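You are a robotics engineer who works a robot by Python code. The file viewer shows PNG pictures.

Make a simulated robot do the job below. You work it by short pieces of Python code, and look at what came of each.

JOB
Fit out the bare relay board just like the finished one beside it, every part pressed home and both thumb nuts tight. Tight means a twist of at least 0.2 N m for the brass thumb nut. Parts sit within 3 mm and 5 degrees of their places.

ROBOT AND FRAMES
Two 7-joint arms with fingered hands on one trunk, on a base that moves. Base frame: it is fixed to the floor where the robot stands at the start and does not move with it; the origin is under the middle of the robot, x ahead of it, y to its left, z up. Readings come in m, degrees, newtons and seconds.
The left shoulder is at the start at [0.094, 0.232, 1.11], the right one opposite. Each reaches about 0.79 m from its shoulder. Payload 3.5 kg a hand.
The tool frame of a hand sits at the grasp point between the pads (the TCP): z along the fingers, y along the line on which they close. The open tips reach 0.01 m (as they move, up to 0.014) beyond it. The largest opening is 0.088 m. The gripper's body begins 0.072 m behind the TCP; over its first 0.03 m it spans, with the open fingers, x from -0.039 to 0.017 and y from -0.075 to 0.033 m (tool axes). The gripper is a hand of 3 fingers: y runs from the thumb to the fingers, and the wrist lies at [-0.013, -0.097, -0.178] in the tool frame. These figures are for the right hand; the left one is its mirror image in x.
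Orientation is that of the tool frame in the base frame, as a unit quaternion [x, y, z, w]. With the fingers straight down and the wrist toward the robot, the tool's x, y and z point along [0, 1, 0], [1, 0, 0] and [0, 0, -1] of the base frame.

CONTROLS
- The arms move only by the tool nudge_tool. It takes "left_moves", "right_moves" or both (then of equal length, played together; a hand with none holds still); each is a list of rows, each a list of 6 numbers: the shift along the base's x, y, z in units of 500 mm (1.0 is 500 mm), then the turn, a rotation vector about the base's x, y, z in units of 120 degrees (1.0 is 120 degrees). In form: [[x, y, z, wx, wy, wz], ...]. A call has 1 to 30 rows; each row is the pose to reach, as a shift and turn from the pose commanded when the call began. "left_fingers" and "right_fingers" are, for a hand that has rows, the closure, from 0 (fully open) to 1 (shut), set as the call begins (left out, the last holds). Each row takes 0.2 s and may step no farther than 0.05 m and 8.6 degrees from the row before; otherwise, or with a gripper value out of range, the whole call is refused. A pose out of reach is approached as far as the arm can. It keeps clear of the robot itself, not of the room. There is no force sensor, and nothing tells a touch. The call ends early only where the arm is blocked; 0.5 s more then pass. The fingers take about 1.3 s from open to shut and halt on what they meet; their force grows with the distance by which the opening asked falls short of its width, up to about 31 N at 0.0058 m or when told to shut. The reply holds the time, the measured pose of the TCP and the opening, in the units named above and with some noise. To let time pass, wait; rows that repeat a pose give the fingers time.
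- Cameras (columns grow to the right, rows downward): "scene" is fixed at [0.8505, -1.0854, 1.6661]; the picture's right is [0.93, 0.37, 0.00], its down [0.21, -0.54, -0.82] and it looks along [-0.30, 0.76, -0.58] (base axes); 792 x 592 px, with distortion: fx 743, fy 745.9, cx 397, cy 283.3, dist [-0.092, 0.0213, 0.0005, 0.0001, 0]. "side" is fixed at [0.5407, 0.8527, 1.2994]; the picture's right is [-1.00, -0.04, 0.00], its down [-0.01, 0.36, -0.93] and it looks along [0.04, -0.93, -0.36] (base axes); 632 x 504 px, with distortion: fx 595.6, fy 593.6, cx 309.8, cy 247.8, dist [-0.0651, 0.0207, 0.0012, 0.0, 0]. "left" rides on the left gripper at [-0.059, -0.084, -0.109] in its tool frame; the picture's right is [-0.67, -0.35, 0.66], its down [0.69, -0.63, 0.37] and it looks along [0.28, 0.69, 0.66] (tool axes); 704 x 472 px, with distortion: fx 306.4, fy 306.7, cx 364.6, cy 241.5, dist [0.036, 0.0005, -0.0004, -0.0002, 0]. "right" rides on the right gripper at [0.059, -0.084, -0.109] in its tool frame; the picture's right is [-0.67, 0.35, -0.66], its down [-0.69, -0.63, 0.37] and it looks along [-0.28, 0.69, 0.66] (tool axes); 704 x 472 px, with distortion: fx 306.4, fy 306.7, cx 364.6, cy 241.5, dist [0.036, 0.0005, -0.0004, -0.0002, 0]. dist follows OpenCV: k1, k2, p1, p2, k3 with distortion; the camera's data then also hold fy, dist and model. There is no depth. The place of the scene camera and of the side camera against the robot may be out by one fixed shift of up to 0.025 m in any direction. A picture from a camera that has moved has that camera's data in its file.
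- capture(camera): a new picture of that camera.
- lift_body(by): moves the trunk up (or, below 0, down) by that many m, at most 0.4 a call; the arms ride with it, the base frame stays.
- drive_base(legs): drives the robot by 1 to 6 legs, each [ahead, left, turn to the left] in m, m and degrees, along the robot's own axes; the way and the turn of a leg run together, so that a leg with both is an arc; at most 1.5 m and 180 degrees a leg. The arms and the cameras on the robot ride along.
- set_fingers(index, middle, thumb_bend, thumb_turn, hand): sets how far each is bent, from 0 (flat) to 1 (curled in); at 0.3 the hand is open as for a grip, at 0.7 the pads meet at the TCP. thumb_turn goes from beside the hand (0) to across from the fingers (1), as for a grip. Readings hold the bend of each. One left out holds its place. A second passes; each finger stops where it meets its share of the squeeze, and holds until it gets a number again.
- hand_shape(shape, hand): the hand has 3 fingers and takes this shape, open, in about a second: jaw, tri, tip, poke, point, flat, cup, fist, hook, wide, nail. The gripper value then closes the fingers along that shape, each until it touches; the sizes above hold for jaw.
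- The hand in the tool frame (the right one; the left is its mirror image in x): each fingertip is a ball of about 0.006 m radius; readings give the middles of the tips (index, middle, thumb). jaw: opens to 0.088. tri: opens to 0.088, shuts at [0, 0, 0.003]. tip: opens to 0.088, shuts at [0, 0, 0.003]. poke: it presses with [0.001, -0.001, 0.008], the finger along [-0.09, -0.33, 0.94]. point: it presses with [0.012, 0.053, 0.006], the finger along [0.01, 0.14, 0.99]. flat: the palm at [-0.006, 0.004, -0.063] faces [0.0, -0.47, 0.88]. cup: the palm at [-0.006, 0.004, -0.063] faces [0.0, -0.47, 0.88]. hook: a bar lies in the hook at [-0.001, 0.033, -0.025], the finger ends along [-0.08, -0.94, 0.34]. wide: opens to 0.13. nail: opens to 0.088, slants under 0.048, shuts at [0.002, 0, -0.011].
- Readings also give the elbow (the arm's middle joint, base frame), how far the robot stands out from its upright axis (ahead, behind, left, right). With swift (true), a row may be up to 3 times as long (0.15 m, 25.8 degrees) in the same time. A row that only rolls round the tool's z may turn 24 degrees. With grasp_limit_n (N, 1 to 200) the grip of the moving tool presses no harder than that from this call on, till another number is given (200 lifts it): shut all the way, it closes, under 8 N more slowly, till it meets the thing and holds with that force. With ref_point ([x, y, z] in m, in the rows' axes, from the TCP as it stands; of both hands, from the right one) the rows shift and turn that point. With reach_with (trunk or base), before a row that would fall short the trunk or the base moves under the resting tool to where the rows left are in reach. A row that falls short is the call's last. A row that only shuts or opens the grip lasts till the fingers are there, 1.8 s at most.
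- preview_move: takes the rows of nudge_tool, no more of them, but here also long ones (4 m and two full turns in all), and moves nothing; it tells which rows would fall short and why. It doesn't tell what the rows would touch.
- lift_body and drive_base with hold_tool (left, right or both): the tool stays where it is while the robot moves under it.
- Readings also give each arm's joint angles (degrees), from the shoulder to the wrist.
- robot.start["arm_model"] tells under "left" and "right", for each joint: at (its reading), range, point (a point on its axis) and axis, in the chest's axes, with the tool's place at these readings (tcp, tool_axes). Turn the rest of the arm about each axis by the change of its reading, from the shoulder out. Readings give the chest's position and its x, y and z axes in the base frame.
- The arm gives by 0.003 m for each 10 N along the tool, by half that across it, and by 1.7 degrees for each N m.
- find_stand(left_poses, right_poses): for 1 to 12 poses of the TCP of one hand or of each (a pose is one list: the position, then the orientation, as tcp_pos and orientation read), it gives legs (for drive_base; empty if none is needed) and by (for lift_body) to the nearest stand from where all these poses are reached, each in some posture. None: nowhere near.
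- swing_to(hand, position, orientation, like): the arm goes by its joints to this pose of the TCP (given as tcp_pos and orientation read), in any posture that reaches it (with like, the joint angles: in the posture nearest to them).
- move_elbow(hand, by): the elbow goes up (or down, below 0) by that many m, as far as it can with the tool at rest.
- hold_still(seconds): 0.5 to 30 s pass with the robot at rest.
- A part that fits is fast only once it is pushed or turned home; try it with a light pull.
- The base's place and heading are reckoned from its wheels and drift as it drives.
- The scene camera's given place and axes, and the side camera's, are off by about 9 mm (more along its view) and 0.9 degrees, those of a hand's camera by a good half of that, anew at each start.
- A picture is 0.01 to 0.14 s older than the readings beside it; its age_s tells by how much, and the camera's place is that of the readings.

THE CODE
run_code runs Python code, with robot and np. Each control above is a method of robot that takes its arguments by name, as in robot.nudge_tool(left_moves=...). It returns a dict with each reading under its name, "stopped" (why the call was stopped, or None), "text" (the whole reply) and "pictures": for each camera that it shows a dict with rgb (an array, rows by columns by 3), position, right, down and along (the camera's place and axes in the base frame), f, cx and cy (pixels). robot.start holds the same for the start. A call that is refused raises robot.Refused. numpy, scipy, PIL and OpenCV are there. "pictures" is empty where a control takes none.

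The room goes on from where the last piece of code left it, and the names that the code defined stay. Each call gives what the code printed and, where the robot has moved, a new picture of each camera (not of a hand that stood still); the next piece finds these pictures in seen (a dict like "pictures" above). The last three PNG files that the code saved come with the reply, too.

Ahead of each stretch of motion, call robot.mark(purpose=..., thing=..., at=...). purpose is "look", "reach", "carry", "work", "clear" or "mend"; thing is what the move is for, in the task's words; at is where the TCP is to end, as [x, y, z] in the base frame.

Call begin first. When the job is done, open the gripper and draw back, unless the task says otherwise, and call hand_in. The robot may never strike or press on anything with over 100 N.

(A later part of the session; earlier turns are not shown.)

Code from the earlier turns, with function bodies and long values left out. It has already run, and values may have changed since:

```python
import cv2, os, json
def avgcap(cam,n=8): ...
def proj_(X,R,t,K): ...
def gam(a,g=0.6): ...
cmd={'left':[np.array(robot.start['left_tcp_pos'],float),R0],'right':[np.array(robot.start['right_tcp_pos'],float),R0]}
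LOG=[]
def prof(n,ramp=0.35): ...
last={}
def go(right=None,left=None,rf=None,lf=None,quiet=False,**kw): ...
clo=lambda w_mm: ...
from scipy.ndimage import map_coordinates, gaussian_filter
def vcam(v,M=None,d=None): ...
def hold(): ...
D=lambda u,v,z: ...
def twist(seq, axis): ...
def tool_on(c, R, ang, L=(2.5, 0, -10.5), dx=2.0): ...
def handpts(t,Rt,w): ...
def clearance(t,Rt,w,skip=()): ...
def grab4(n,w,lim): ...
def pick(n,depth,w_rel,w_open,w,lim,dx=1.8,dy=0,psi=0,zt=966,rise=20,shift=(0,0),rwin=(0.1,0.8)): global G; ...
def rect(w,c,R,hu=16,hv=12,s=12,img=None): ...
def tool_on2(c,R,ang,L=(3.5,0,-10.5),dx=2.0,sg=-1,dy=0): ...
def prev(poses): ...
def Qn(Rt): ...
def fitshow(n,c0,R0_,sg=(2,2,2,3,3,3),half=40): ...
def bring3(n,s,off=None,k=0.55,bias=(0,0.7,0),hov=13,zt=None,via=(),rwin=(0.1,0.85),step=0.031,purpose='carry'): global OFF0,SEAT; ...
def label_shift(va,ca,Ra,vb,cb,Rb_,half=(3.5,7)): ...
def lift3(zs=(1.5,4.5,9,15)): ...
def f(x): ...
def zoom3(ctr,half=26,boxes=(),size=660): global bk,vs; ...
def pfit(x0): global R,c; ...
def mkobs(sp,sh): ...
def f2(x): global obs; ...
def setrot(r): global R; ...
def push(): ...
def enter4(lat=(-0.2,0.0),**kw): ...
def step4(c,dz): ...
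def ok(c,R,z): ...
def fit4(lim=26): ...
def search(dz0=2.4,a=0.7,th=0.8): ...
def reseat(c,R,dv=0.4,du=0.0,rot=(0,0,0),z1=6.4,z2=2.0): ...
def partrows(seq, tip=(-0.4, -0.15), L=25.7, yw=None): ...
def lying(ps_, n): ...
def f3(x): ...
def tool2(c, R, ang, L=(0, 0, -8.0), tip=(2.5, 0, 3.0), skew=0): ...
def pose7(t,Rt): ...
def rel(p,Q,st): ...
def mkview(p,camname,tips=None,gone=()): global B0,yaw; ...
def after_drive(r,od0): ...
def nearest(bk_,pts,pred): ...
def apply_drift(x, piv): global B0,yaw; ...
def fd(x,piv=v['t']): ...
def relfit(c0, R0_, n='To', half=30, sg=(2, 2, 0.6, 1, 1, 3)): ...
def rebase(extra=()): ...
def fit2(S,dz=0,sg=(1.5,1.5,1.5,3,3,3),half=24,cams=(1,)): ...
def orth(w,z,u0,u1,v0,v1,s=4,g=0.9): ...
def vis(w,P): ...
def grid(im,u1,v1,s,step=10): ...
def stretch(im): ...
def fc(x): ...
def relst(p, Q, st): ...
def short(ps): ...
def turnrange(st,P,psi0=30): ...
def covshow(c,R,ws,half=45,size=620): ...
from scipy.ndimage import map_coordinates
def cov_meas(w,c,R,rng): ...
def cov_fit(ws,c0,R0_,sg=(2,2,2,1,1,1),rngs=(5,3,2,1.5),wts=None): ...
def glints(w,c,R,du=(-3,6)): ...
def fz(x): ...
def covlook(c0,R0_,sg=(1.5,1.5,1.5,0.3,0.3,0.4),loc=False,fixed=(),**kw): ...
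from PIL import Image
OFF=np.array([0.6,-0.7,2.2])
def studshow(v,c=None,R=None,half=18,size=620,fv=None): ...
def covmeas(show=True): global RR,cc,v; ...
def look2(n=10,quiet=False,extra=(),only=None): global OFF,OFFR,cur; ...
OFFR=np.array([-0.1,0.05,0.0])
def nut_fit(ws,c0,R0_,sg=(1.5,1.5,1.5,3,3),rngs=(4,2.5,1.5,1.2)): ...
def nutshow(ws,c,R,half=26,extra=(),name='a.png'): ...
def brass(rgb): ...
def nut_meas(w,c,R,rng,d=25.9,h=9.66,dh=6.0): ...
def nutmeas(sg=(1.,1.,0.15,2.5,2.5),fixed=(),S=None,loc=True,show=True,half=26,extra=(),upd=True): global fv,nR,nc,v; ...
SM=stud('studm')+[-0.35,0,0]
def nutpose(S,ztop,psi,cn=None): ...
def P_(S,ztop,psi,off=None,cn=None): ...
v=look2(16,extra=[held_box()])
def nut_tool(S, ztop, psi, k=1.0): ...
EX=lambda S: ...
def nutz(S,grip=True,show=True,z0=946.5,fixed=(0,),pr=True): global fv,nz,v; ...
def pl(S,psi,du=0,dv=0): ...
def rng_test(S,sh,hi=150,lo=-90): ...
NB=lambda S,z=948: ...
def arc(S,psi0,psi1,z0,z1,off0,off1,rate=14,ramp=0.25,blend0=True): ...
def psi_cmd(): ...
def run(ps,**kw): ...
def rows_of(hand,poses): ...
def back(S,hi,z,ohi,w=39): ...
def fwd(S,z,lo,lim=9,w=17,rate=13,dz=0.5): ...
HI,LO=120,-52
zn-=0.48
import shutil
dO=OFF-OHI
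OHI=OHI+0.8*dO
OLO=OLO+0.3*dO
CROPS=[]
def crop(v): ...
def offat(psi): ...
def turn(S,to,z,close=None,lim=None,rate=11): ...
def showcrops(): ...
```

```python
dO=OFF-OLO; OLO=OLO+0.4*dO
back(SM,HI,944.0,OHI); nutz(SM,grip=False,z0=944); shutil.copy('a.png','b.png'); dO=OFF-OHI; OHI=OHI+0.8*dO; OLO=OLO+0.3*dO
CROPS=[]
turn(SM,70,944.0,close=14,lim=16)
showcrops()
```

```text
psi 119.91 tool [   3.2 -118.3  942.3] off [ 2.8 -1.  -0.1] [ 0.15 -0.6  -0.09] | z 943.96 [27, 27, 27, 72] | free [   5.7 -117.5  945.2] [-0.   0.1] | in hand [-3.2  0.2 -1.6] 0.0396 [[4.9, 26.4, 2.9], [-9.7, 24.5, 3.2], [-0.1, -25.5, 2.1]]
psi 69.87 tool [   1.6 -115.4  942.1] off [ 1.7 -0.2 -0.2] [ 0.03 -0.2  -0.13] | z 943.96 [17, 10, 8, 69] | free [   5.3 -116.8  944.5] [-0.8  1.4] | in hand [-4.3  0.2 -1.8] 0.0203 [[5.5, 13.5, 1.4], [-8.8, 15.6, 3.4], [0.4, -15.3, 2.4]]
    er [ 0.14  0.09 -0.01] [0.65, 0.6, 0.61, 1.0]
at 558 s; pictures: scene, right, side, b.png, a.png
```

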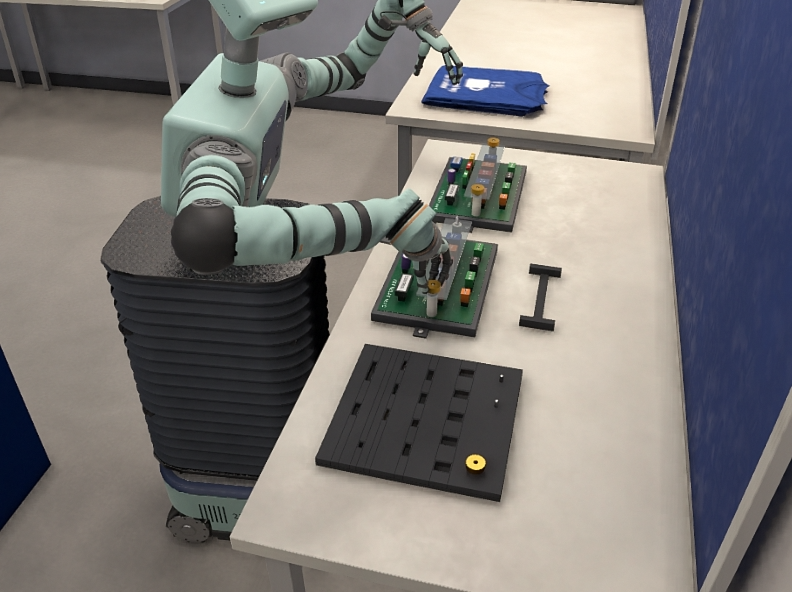

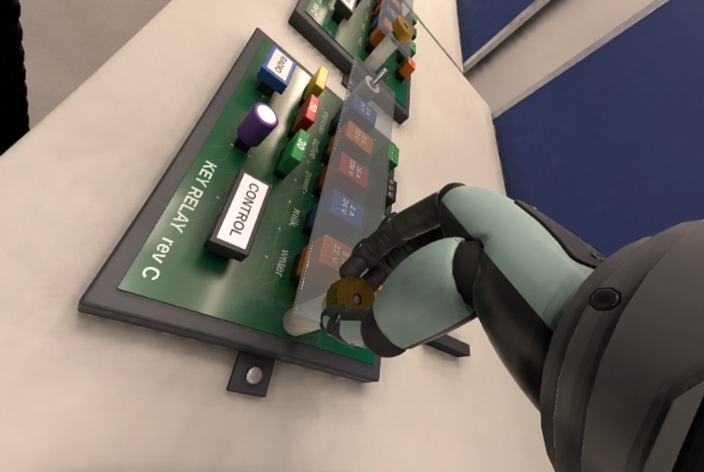

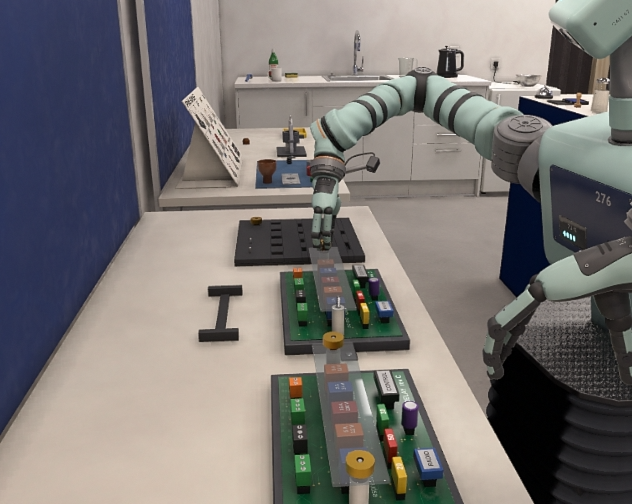

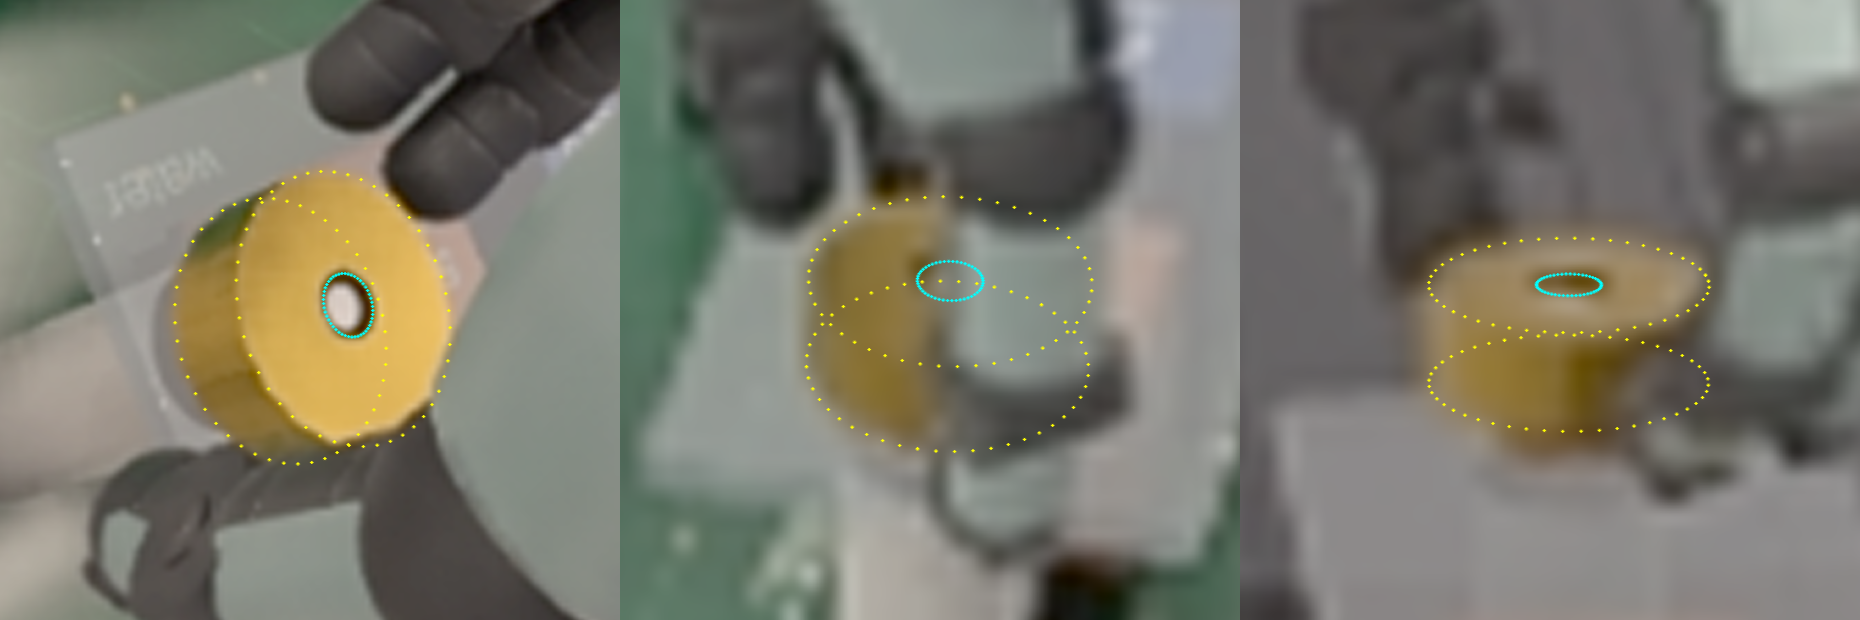

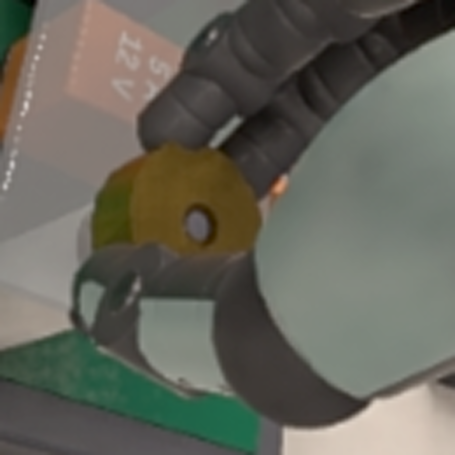

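```python
turn(SM,15,943.9)
showcrops()
```

```text
psi 15.12 tool [   3.  -108.1  942.7] off [1.8 5.7 0.7] [ 0.14 -0.21  0.12] | z 940.44 [10, 0, 1, 55] | free [   5.3 -114.1  942.2] [-2.   0.6] | in hand [-6.7  0.9  2.3] 0.0167 [[4.7, 9.2, 1.9], [-8.1, 16.3, 2.0], [5.0, -7.4, -0.4]]
    er [ 0.25 -0.06  0.12] [0.7, 0.6, 0.63, 0.99]
at 560 s; pictures: scene, right, side, a.png
```

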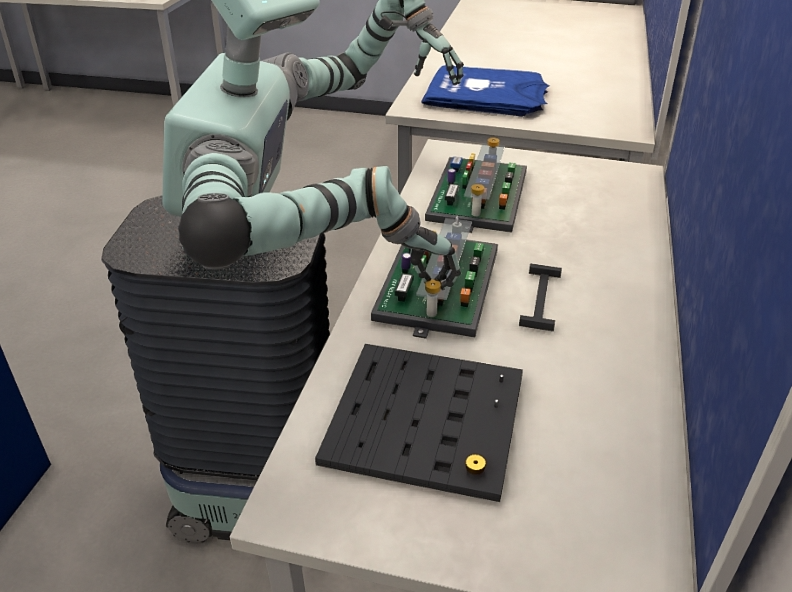

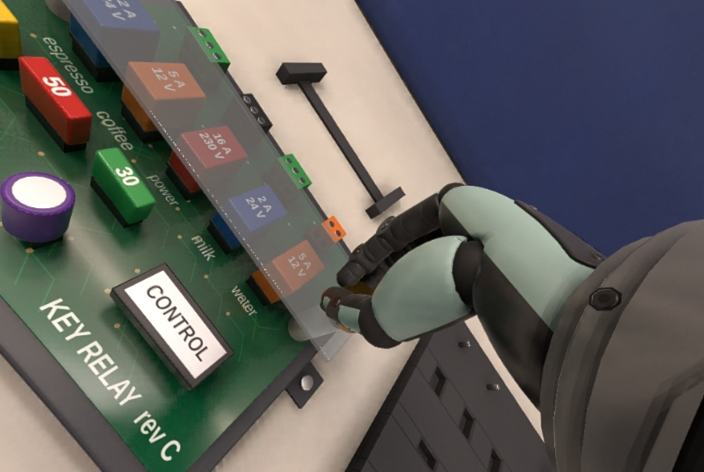

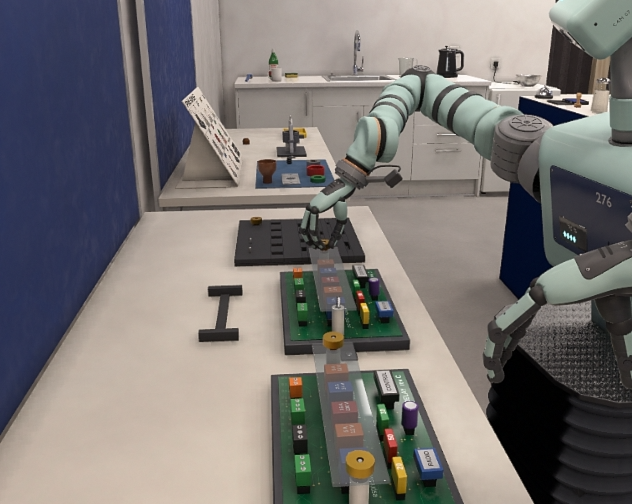

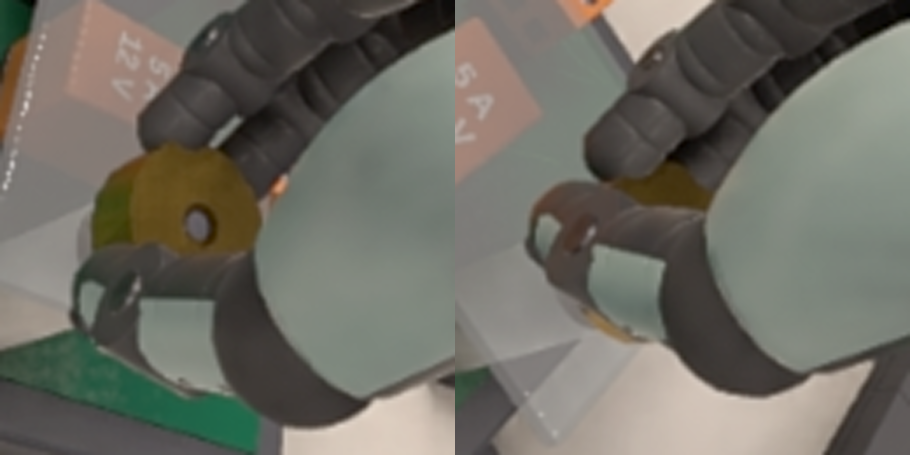

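```python
go(right=hold(),rf=clo(40))
nutz(SM,grip=False,z0=943.8)
```

```text
t=561.5 stop None cmdB [   1.2 -113.8  942. ] err [ 2.  -0.4 -0.6] rot [-0.17  0.15 -0.13] w 0.0404
psi 14.78 tool [   3.7 -115.1  942.5] off [ 2.4 -1.4  0.5] [-0.34 -0.19 -0.22] | z 944.02 [27, 31, 7, 66] | free [   5.4 -116.5  944.3] [-0.  -0.7] | in hand [-1.9  1.5 -1.5] 0.0404 [[5.2, 26.4, 3.8], [-8.6, 25.9, 3.1], [-0.3, -27.7, 2.7]]
at 562 s; pictures: scene, right, side, a.png
```

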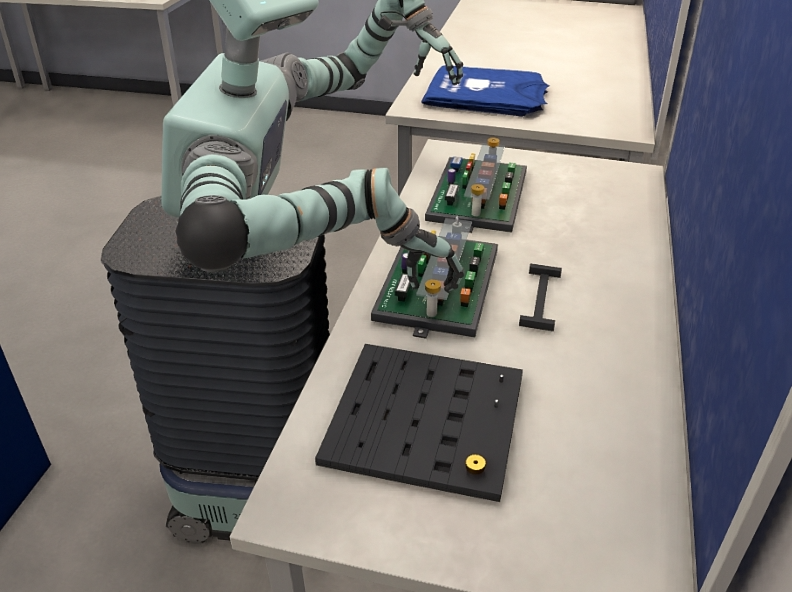

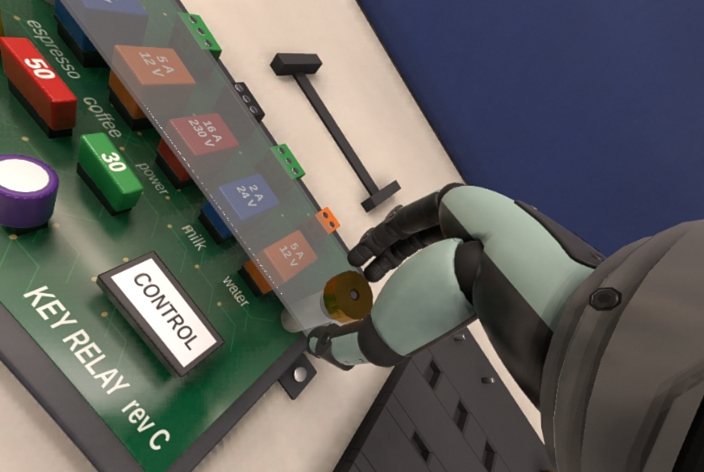

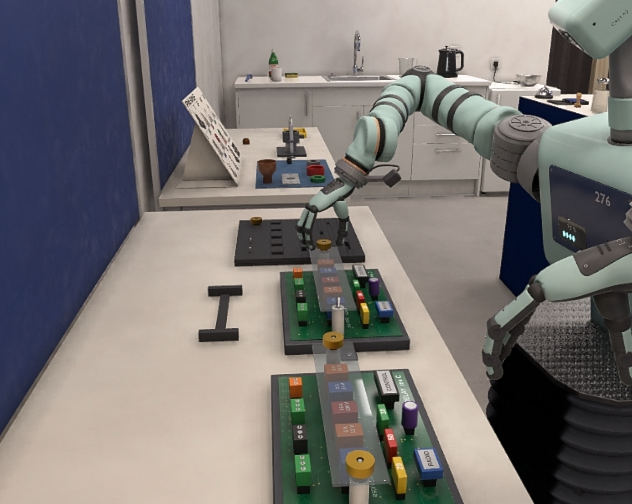

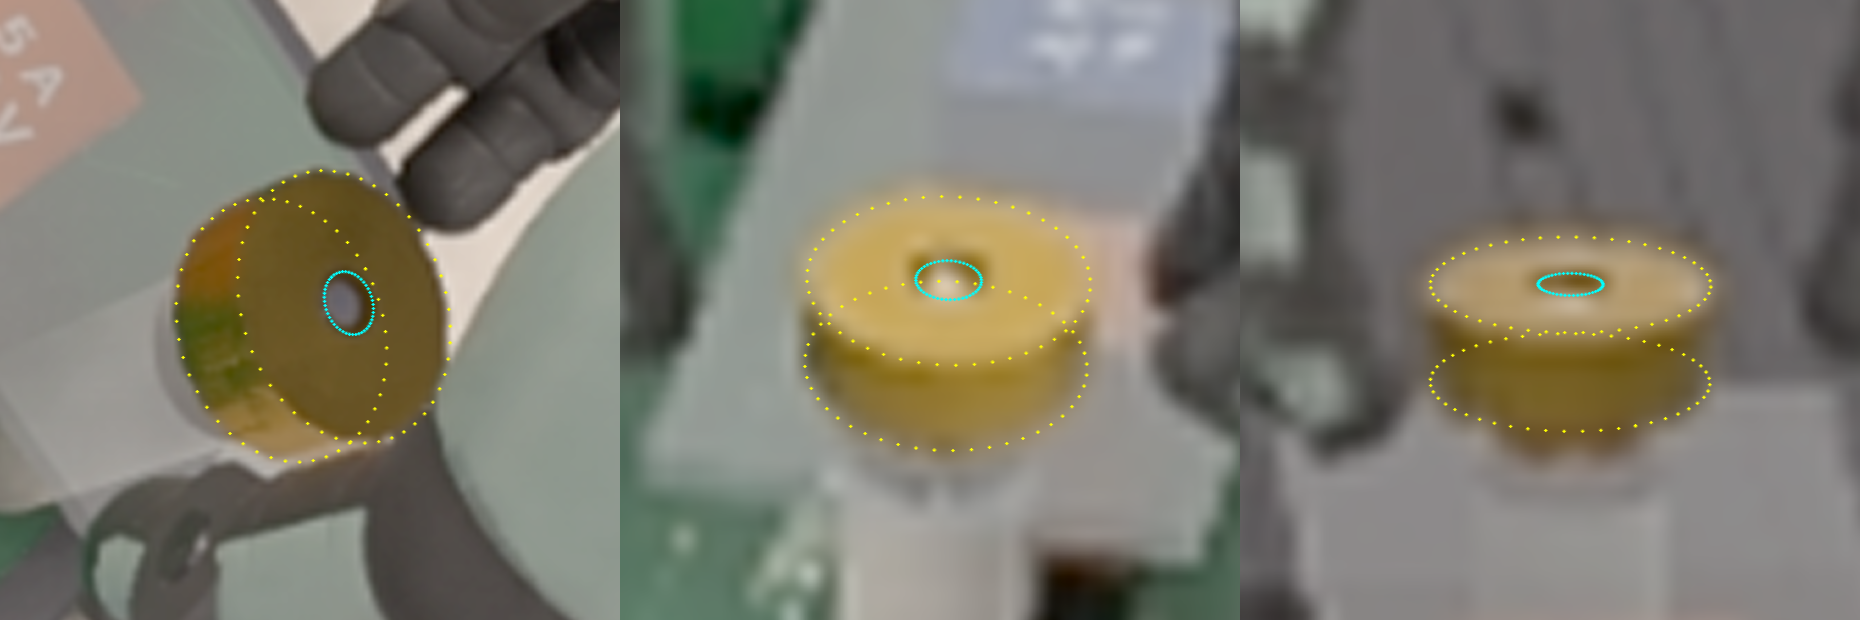

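```python
def recentre(S,want,z):
    c=np.r_[S[:2],z]; t_=c-v['Rt']@np.array(want); return t_-v['t']
def stat(S,z=944.0,tag=''):
    global v
    v=look2(14,quiet=True,extra=NB(S,z)); c=np.r_[S[:2],z]; psi=np.degrees(np.arctan2(v['Rt'][1,1],v['Rt'][0,1]))
    print(tag,'psi %.2f cmd %.2f'%(psi,psi_cmd()),'off',OFF.round(1),OFFR.round(2),'| in hand',(v['Rt'].T@(c-v['t'])).round(1),'w',last['right_grip_width'],(np.array(last['right_fingertips'])*1000).round(1).tolist(),'er',LOG[-1]['er'].round(2)); CROPS.append(crop(v))
SMa=np.array([5.5,-116.5,941.9]); CROPS=[]
d_=recentre(SMa,[-0.4,0.3,-1.7],944.0); print(d_)
p,Q=cmd['right']; go(right=[(p+D(*d_*0.6),Q),(p+D(*d_),Q)],quiet=True); stat(SMa,tag='open')
go(right=hold(),rf=clo(19.5),grasp_limit_n=22,quiet=True); stat(SMa,tag='shut')
OFFs=OFF.copy()
go(right=twist([(-15*f,0,0,0) for f in prof(4)],np.r_[SMa[:2],944]),quiet=True); stat(SMa,tag='15')
showcrops()
```

```text
[ 1.4236 -1.0679 -0.1952]
open psi 14.83 cmd 15.00 off [ 2.4 -0.8  0.1] [-0.36 -0.2  -0.17] | in hand [-1.   0.2 -2.1] w 0.0398 [[5.2, 26.4, 3.8], [-8.6, 25.9, 3.1], [-0.3, -27.7, 2.7]] er [-0.34  0.14 -0.13]
shut psi 14.85 cmd 15.00 off [1.7 0.4 0. ] [-0.35 -0.15 -0.15] | in hand [-2.4  0.6 -2.2] w 0.0192 [[5.9, 14.1, 3.6], [-10.0, 16.3, 2.5], [0.3, -14.6, 2.2]] er [-0.17  0.15 -0.04]
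15 psi 0.07 cmd -0.00 off [ 2.2 -0.9  0.4] [-0.21  0.14  0.07] | in hand [-1.   0.1 -1.8] w 0.0202 [[6.4, 15.1, 2.9], [-9.3, 15.4, 2.6], [-1.3, -17.1, 1.6]] er [-0.07  0.25  0.26]
at 565 s; pictures: scene, right, side, a.png
```

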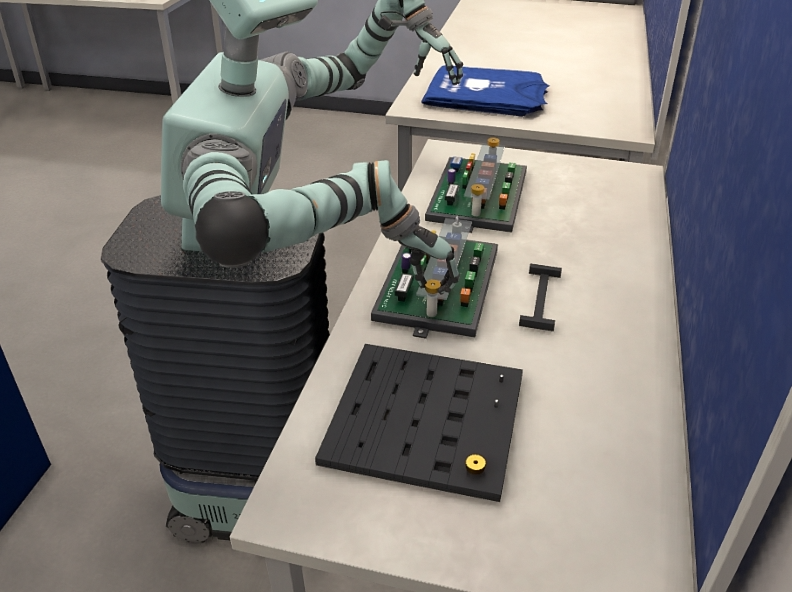

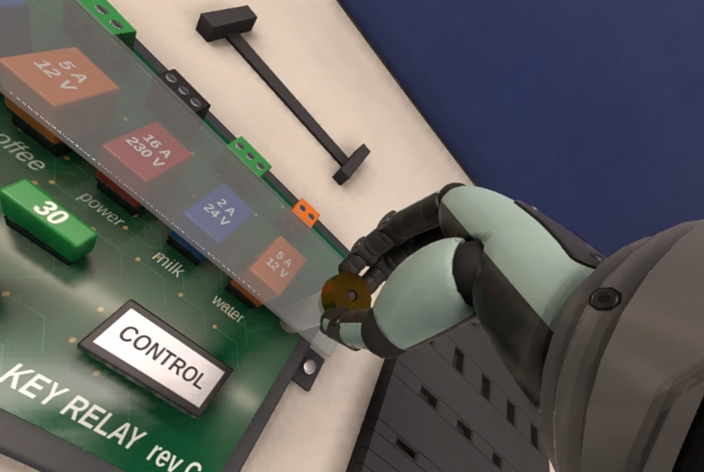

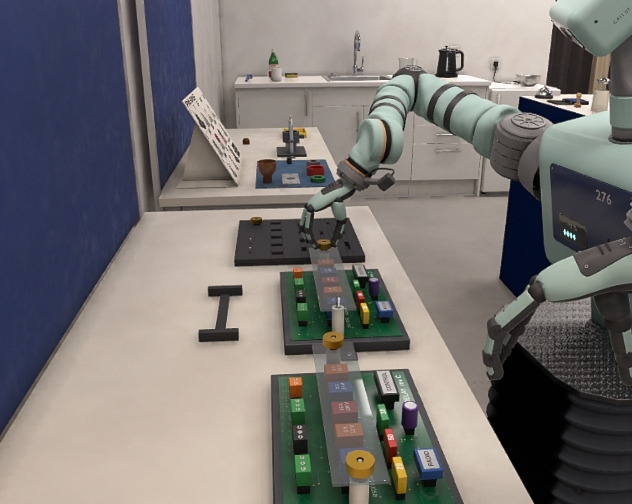

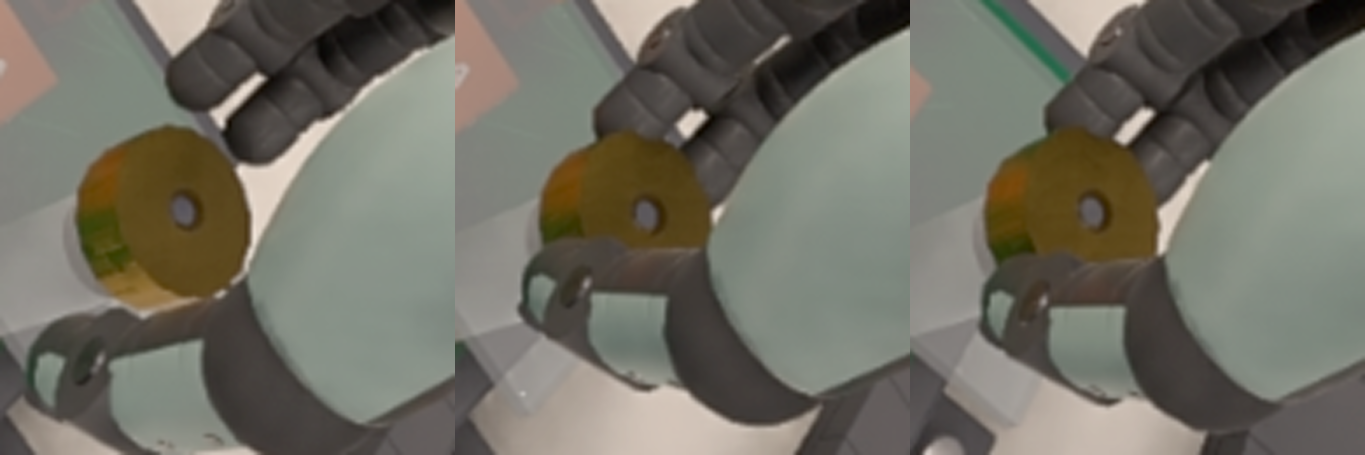

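```python
go(right=twist([(-12*f,0,0,0) for f in prof(3)],np.r_[SMa[:2],944]),quiet=True); stat(SMa,tag='27')
showcrops()
```

```text
27 psi -11.93 cmd -12.00 off [ 2.5 -0.6  0.4] [-0.35 -0.07  0.07] | in hand [-1.3 -0.1 -1.8] w 0.0206 [[5.7, 15.5, 2.5], [-9.3, 15.4, 2.6], [-1.0, -17.3, 2.1]] er [-0.32  0.05  0.1 ]
at 566 s; pictures: scene, right, side, a.png
```

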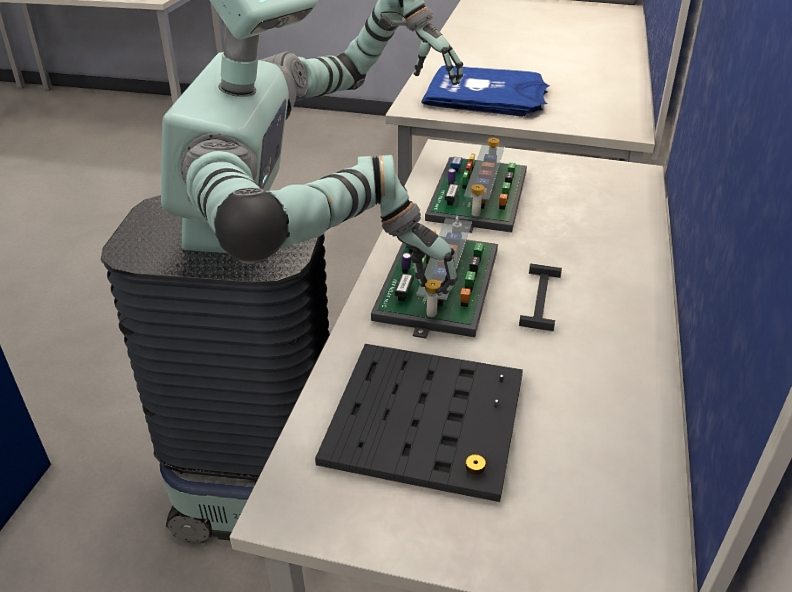

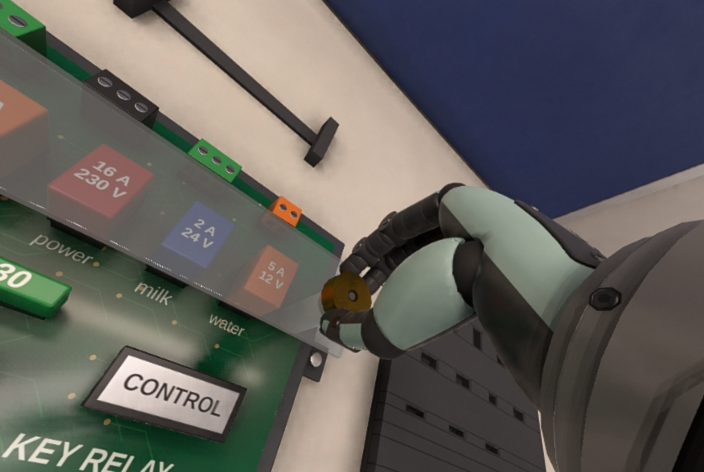

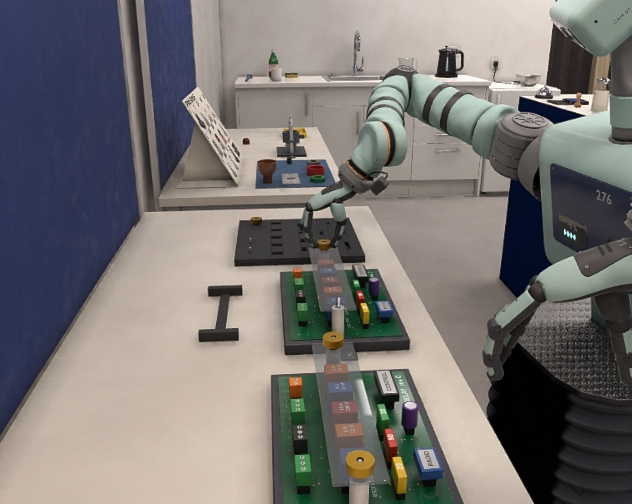

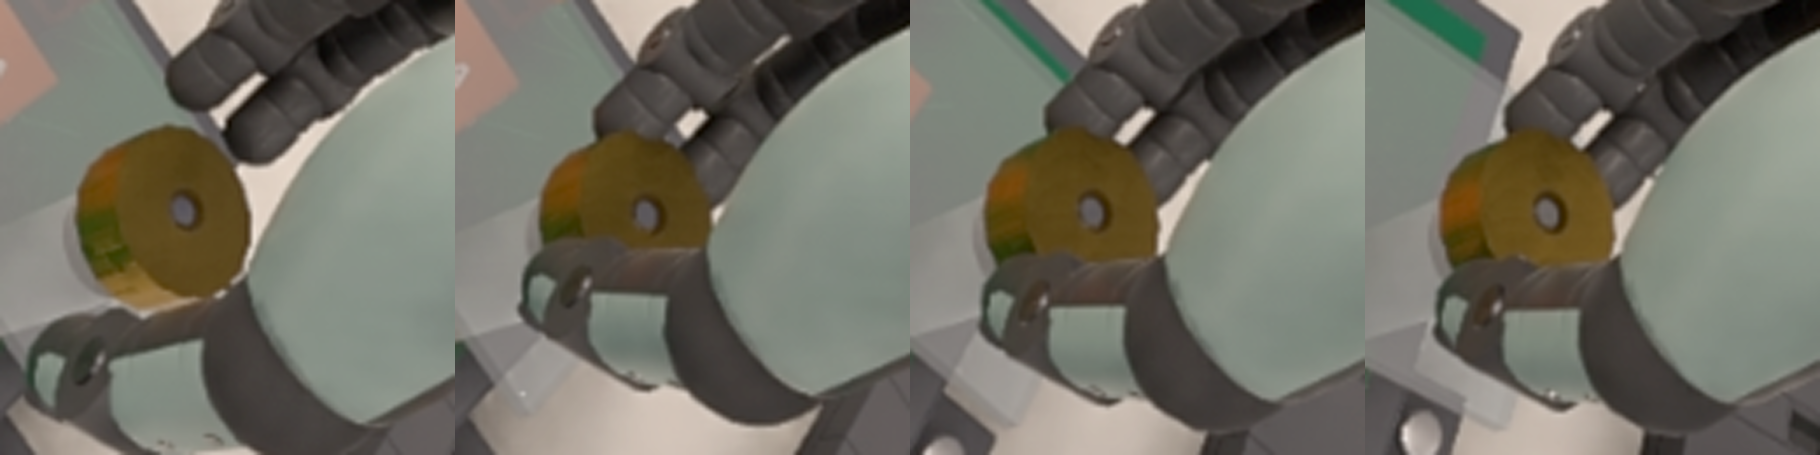

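```python
def enh(im):
    g=im.astype(np.float32)@[.4,.5,.1]; d=gaussian_filter(g,2)-gaussian_filter(g,10); return np.clip(128+d*22,0,255).astype(np.uint8)
Image.fromarray(np.vstack([np.hstack([cv2.resize(c_[100:330,50:280],None,fx=2,fy=2,interpolation=cv2.INTER_CUBIC) for c_ in CROPS]),np.hstack([cv2.cvtColor(cv2.resize(enh(c_)[100:330,50:280],None,fx=2,fy=2,interpolation=cv2.INTER_CUBIC),cv2.COLOR_GRAY2RGB) for c_ in CROPS])])).save('a.png')
```

```text
at 566 s; pictures: a.png
```

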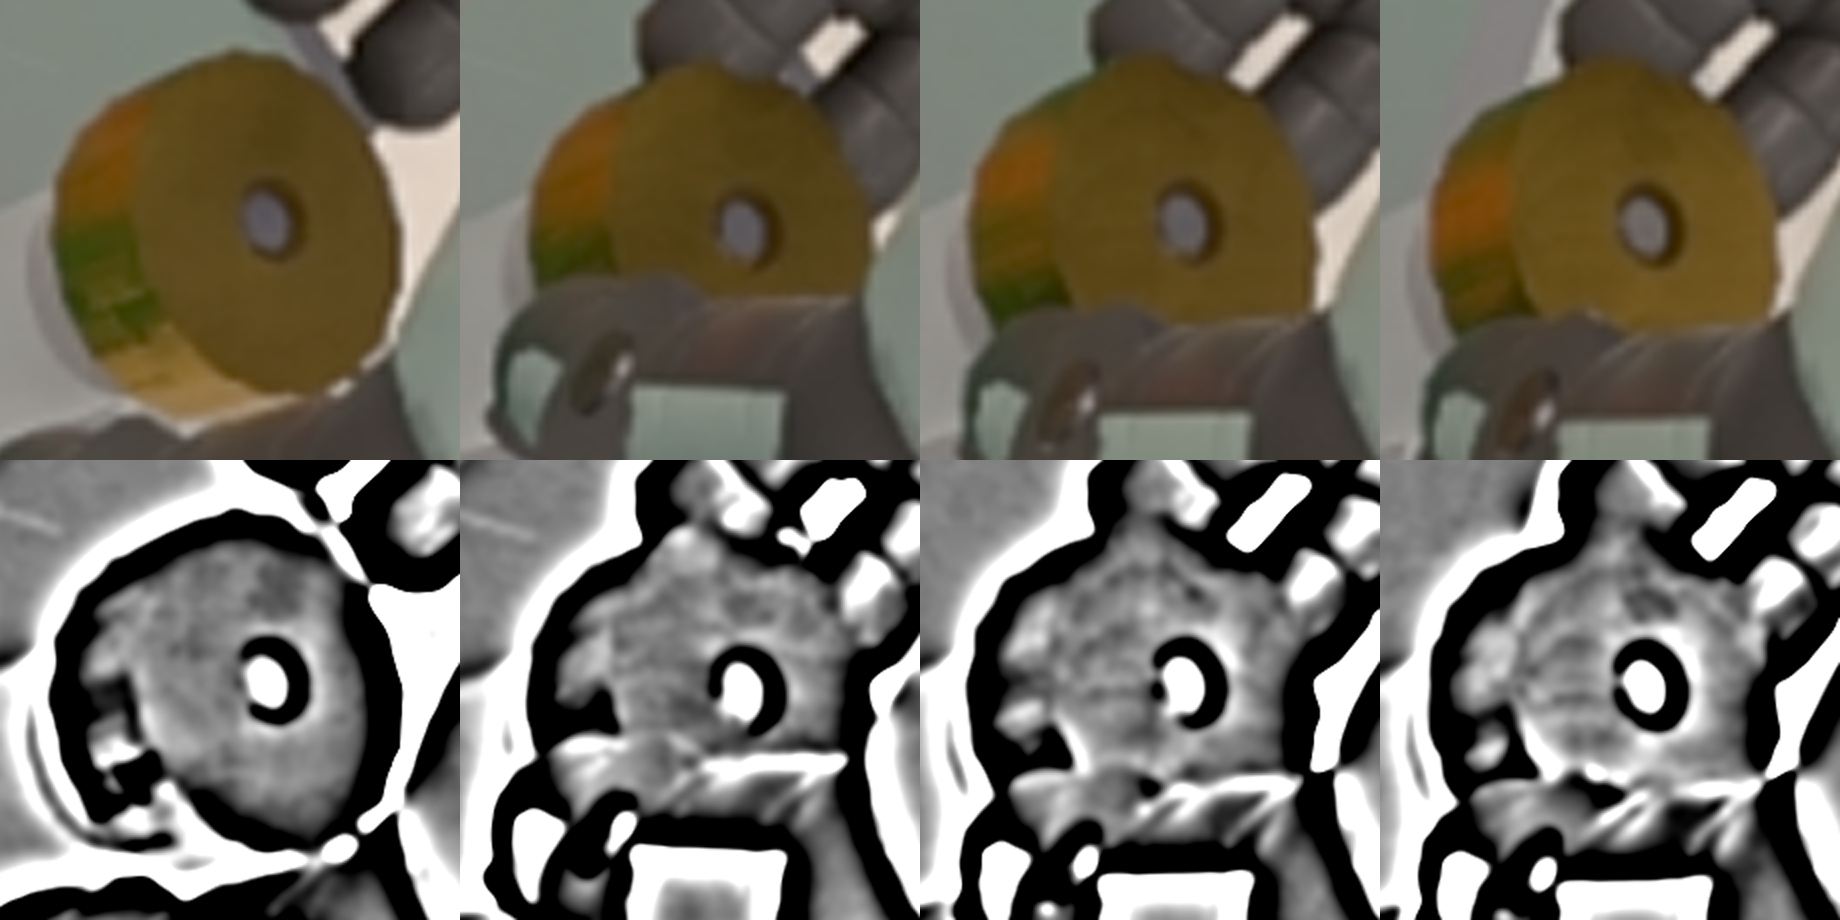

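```python
def grain(S,z,n=40):
    p_=avgcap('right',n); w=dict(v); img=p_['f32']@[.4,.5,.1]; cm=vcam(v)
    # centre on the bore as seen
    w['rgb']=p_['rgb']; w.pop('brass2',None); w.pop('lum2',None); w['grip']=True
    c,R,cnt,e=nut_fit([w],np.r_[S[:2],z],np.eye(3),sg=(1,1,0.05,0.05,0.05),rngs=(2.5,1.5,1.2))
    s=6; g=np.arange(-13,13,1/s); uu,vv=np.meshgrid(-g,-g,indexing='ij'); P=np.c_[uu.ravel(),vv.ravel(),0*uu.ravel()]+c
    uv=proj_(P,*cm); im=map_coordinates(img,[uv[:,1],uv[:,0]],order=3).reshape(uu.shape)
    col=np.stack([map_coordinates(p_['f32'][...,k],[uv[:,1],uv[:,0]],order=1).reshape(uu.shape) for k in range(3)],-1)
    rr=np.hypot(uu,vv); sat=(col[...,0]-col[...,2])/(col[...,0]+1); m=(rr<11.3)&(rr>4.6)&(sat>0.55)
    m=cv2.erode(m.astype(np.uint8),np.ones((7,7),np.uint8))>0; L=np.log(im+3)
    nb=lambda s_:gaussian_filter(L*m,s_)/np.maximum(gaussian_filter(m*1.,s_),1e-3)
    return dict(hp=(nb(0.8)-nb(5))*m,m=m,psi=np.degrees(np.arctan2(v['Rt'][1,1],v['Rt'][0,1])),c=c)
def grot(a,b,angs=np.arange(-180,180,1.)):
    n=a['hp'].shape[0]; o=[]
    for t in angs:
        M=cv2.getRotationMatrix2D((n/2,n/2),t,1); h_=cv2.warpAffine(a['hp'],M,(n,n)); m=(cv2.warpAffine(a['m']*1.,M,(n,n))>0.99)&b['m']
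        o.append((h_[m]*b['hp'][m]).sum()/np.sqrt((h_[m]**2).sum()*(b['hp'][m]**2).sum()+1e-12) if m.sum()>600 else 0)
    o=np.array(o); i=o.argmax(); far=np.abs(angs-angs[i])>8
    return float(angs[i]),round(float(o[i]),2),round(float(o[far].max()),2)
GR=[grain(SMa,944)]
def tstep(S,d,tag='',n=None,z=944):
    go(right=twist([(-d*f,0,0,0) for f in prof(n or int(d/6)+2)],np.r_[S[:2],z]),quiet=True); stat(S,z,tag=tag); GR.append(grain(S,z))
    print('    hand turned %.1f'%(GR[-1]['psi']-GR[-2]['psi']),'nut',grot(GR[-2],GR[-1]))
def showgr(): 
    top=np.hstack(CROPS[-4:]); bot=np.hstack([cv2.cvtColor(cv2.resize(np.clip(128+g['hp']*4000,0,255).astype(np.uint8),(455,455),interpolation=cv2.INTER_CUBIC),cv2.COLOR_GRAY2RGB) for g in GR[-4:]])
    if bot.shape[1]<top.shape[1]: bot=np.hstack([np.zeros((455,top.shape[1]-bot.shape[1],3),np.uint8),bot])
    if bot.shape[1]>top.shape[1]: bot=bot[:,-top.shape[1]:]
    Image.fromarray(np.vstack([top,bot])).save('a.png')
tstep(SMa,20,'47'); showgr()
```

```text
47 psi -31.59 cmd -32.00 off [ 2.4 -0.8  0.1] [-0.21  0.22  0.41] | in hand [-1.2 -0.2 -2.1] w 0.0206 [[5.7, 15.5, 2.5], [-9.2, 16.2, 3.3], [-0.1, -17.1, 1.9]] er [-0.15  0.31  0.45]
    hand turned -19.7 nut (-21.0, 0.57, 0.33)
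at 567 s; pictures: scene, right, side, a.png
```

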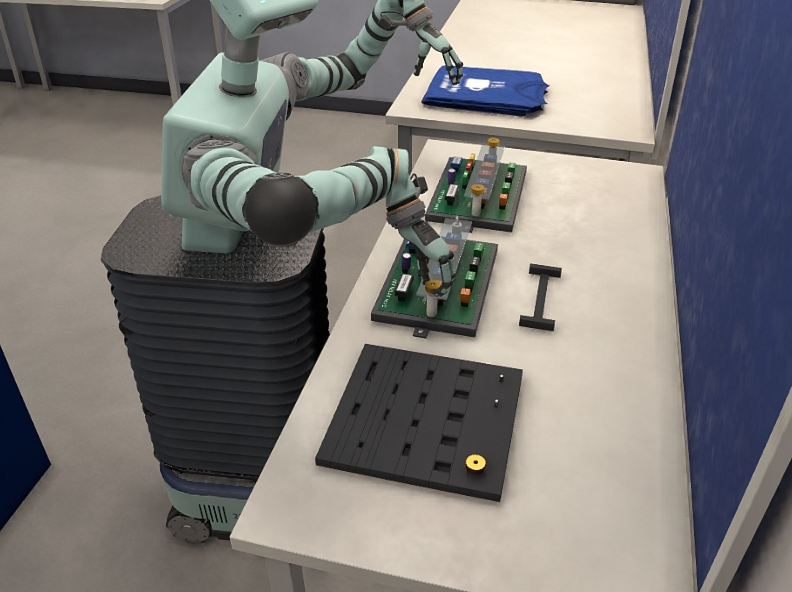

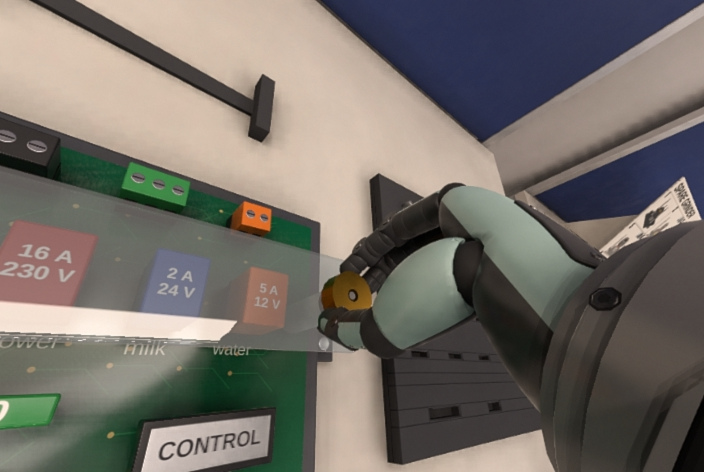

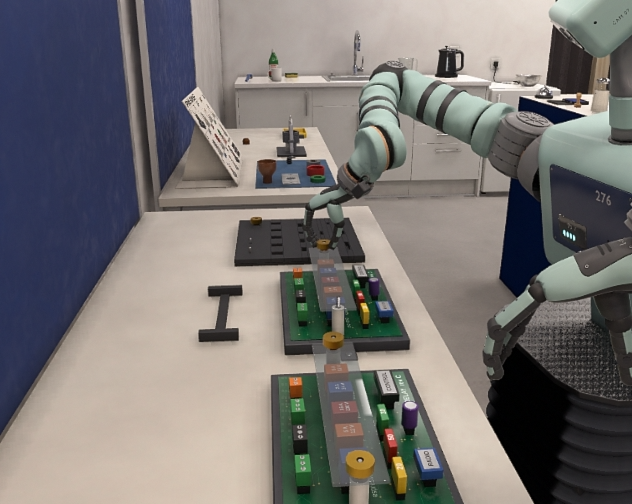

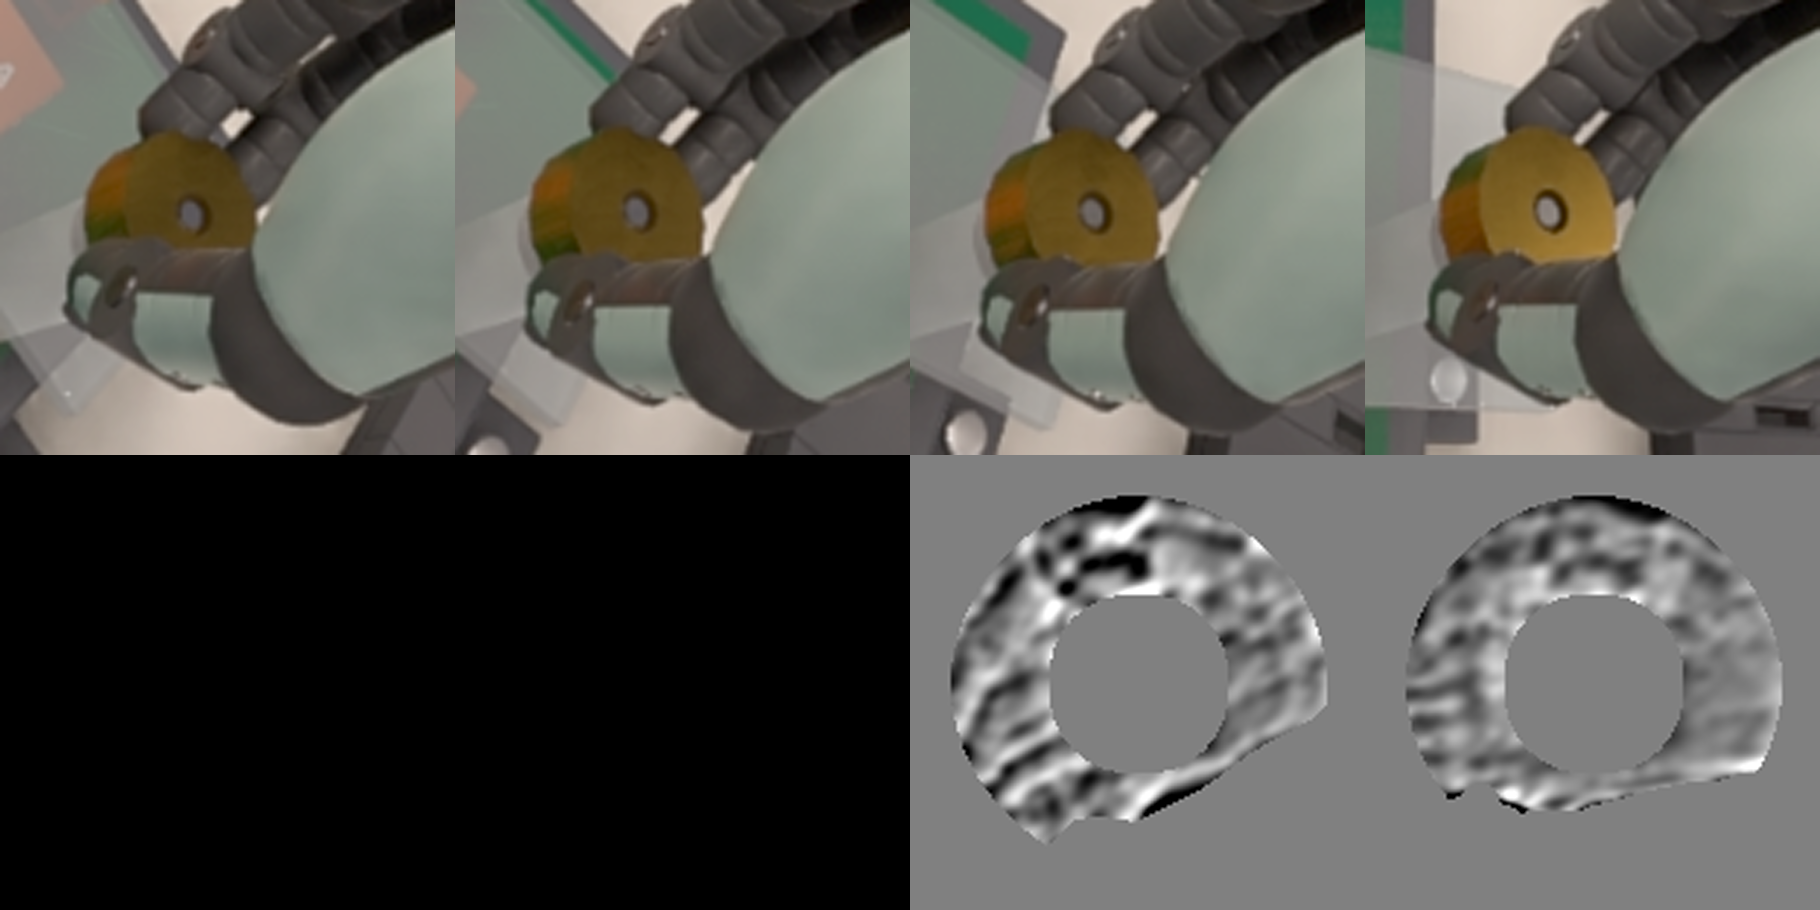

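```python
tstep(SMa,15,'62'); showgr(); print(last['right_joint angles'])
```

```text
62 psi -47.00 cmd -47.00 off [ 1.3 -1.7  0.1] [-0.17  0.43  0.  ] | in hand [ 0.3 -0.1 -2.1] w 0.0208 [[5.5, 16.7, 3.2], [-8.4, 14.9, 3.1], [-0.1, -17.1, 1.9]] er [-0.04  0.47  0.06]
    hand turned -15.4 nut (-31.0, 0.32, 0.3)
[112.3, 77.6, -98.1, 131.9, 111.9, -118.2, 172.2]
at 569 s; pictures: scene, right, side, a.png
```

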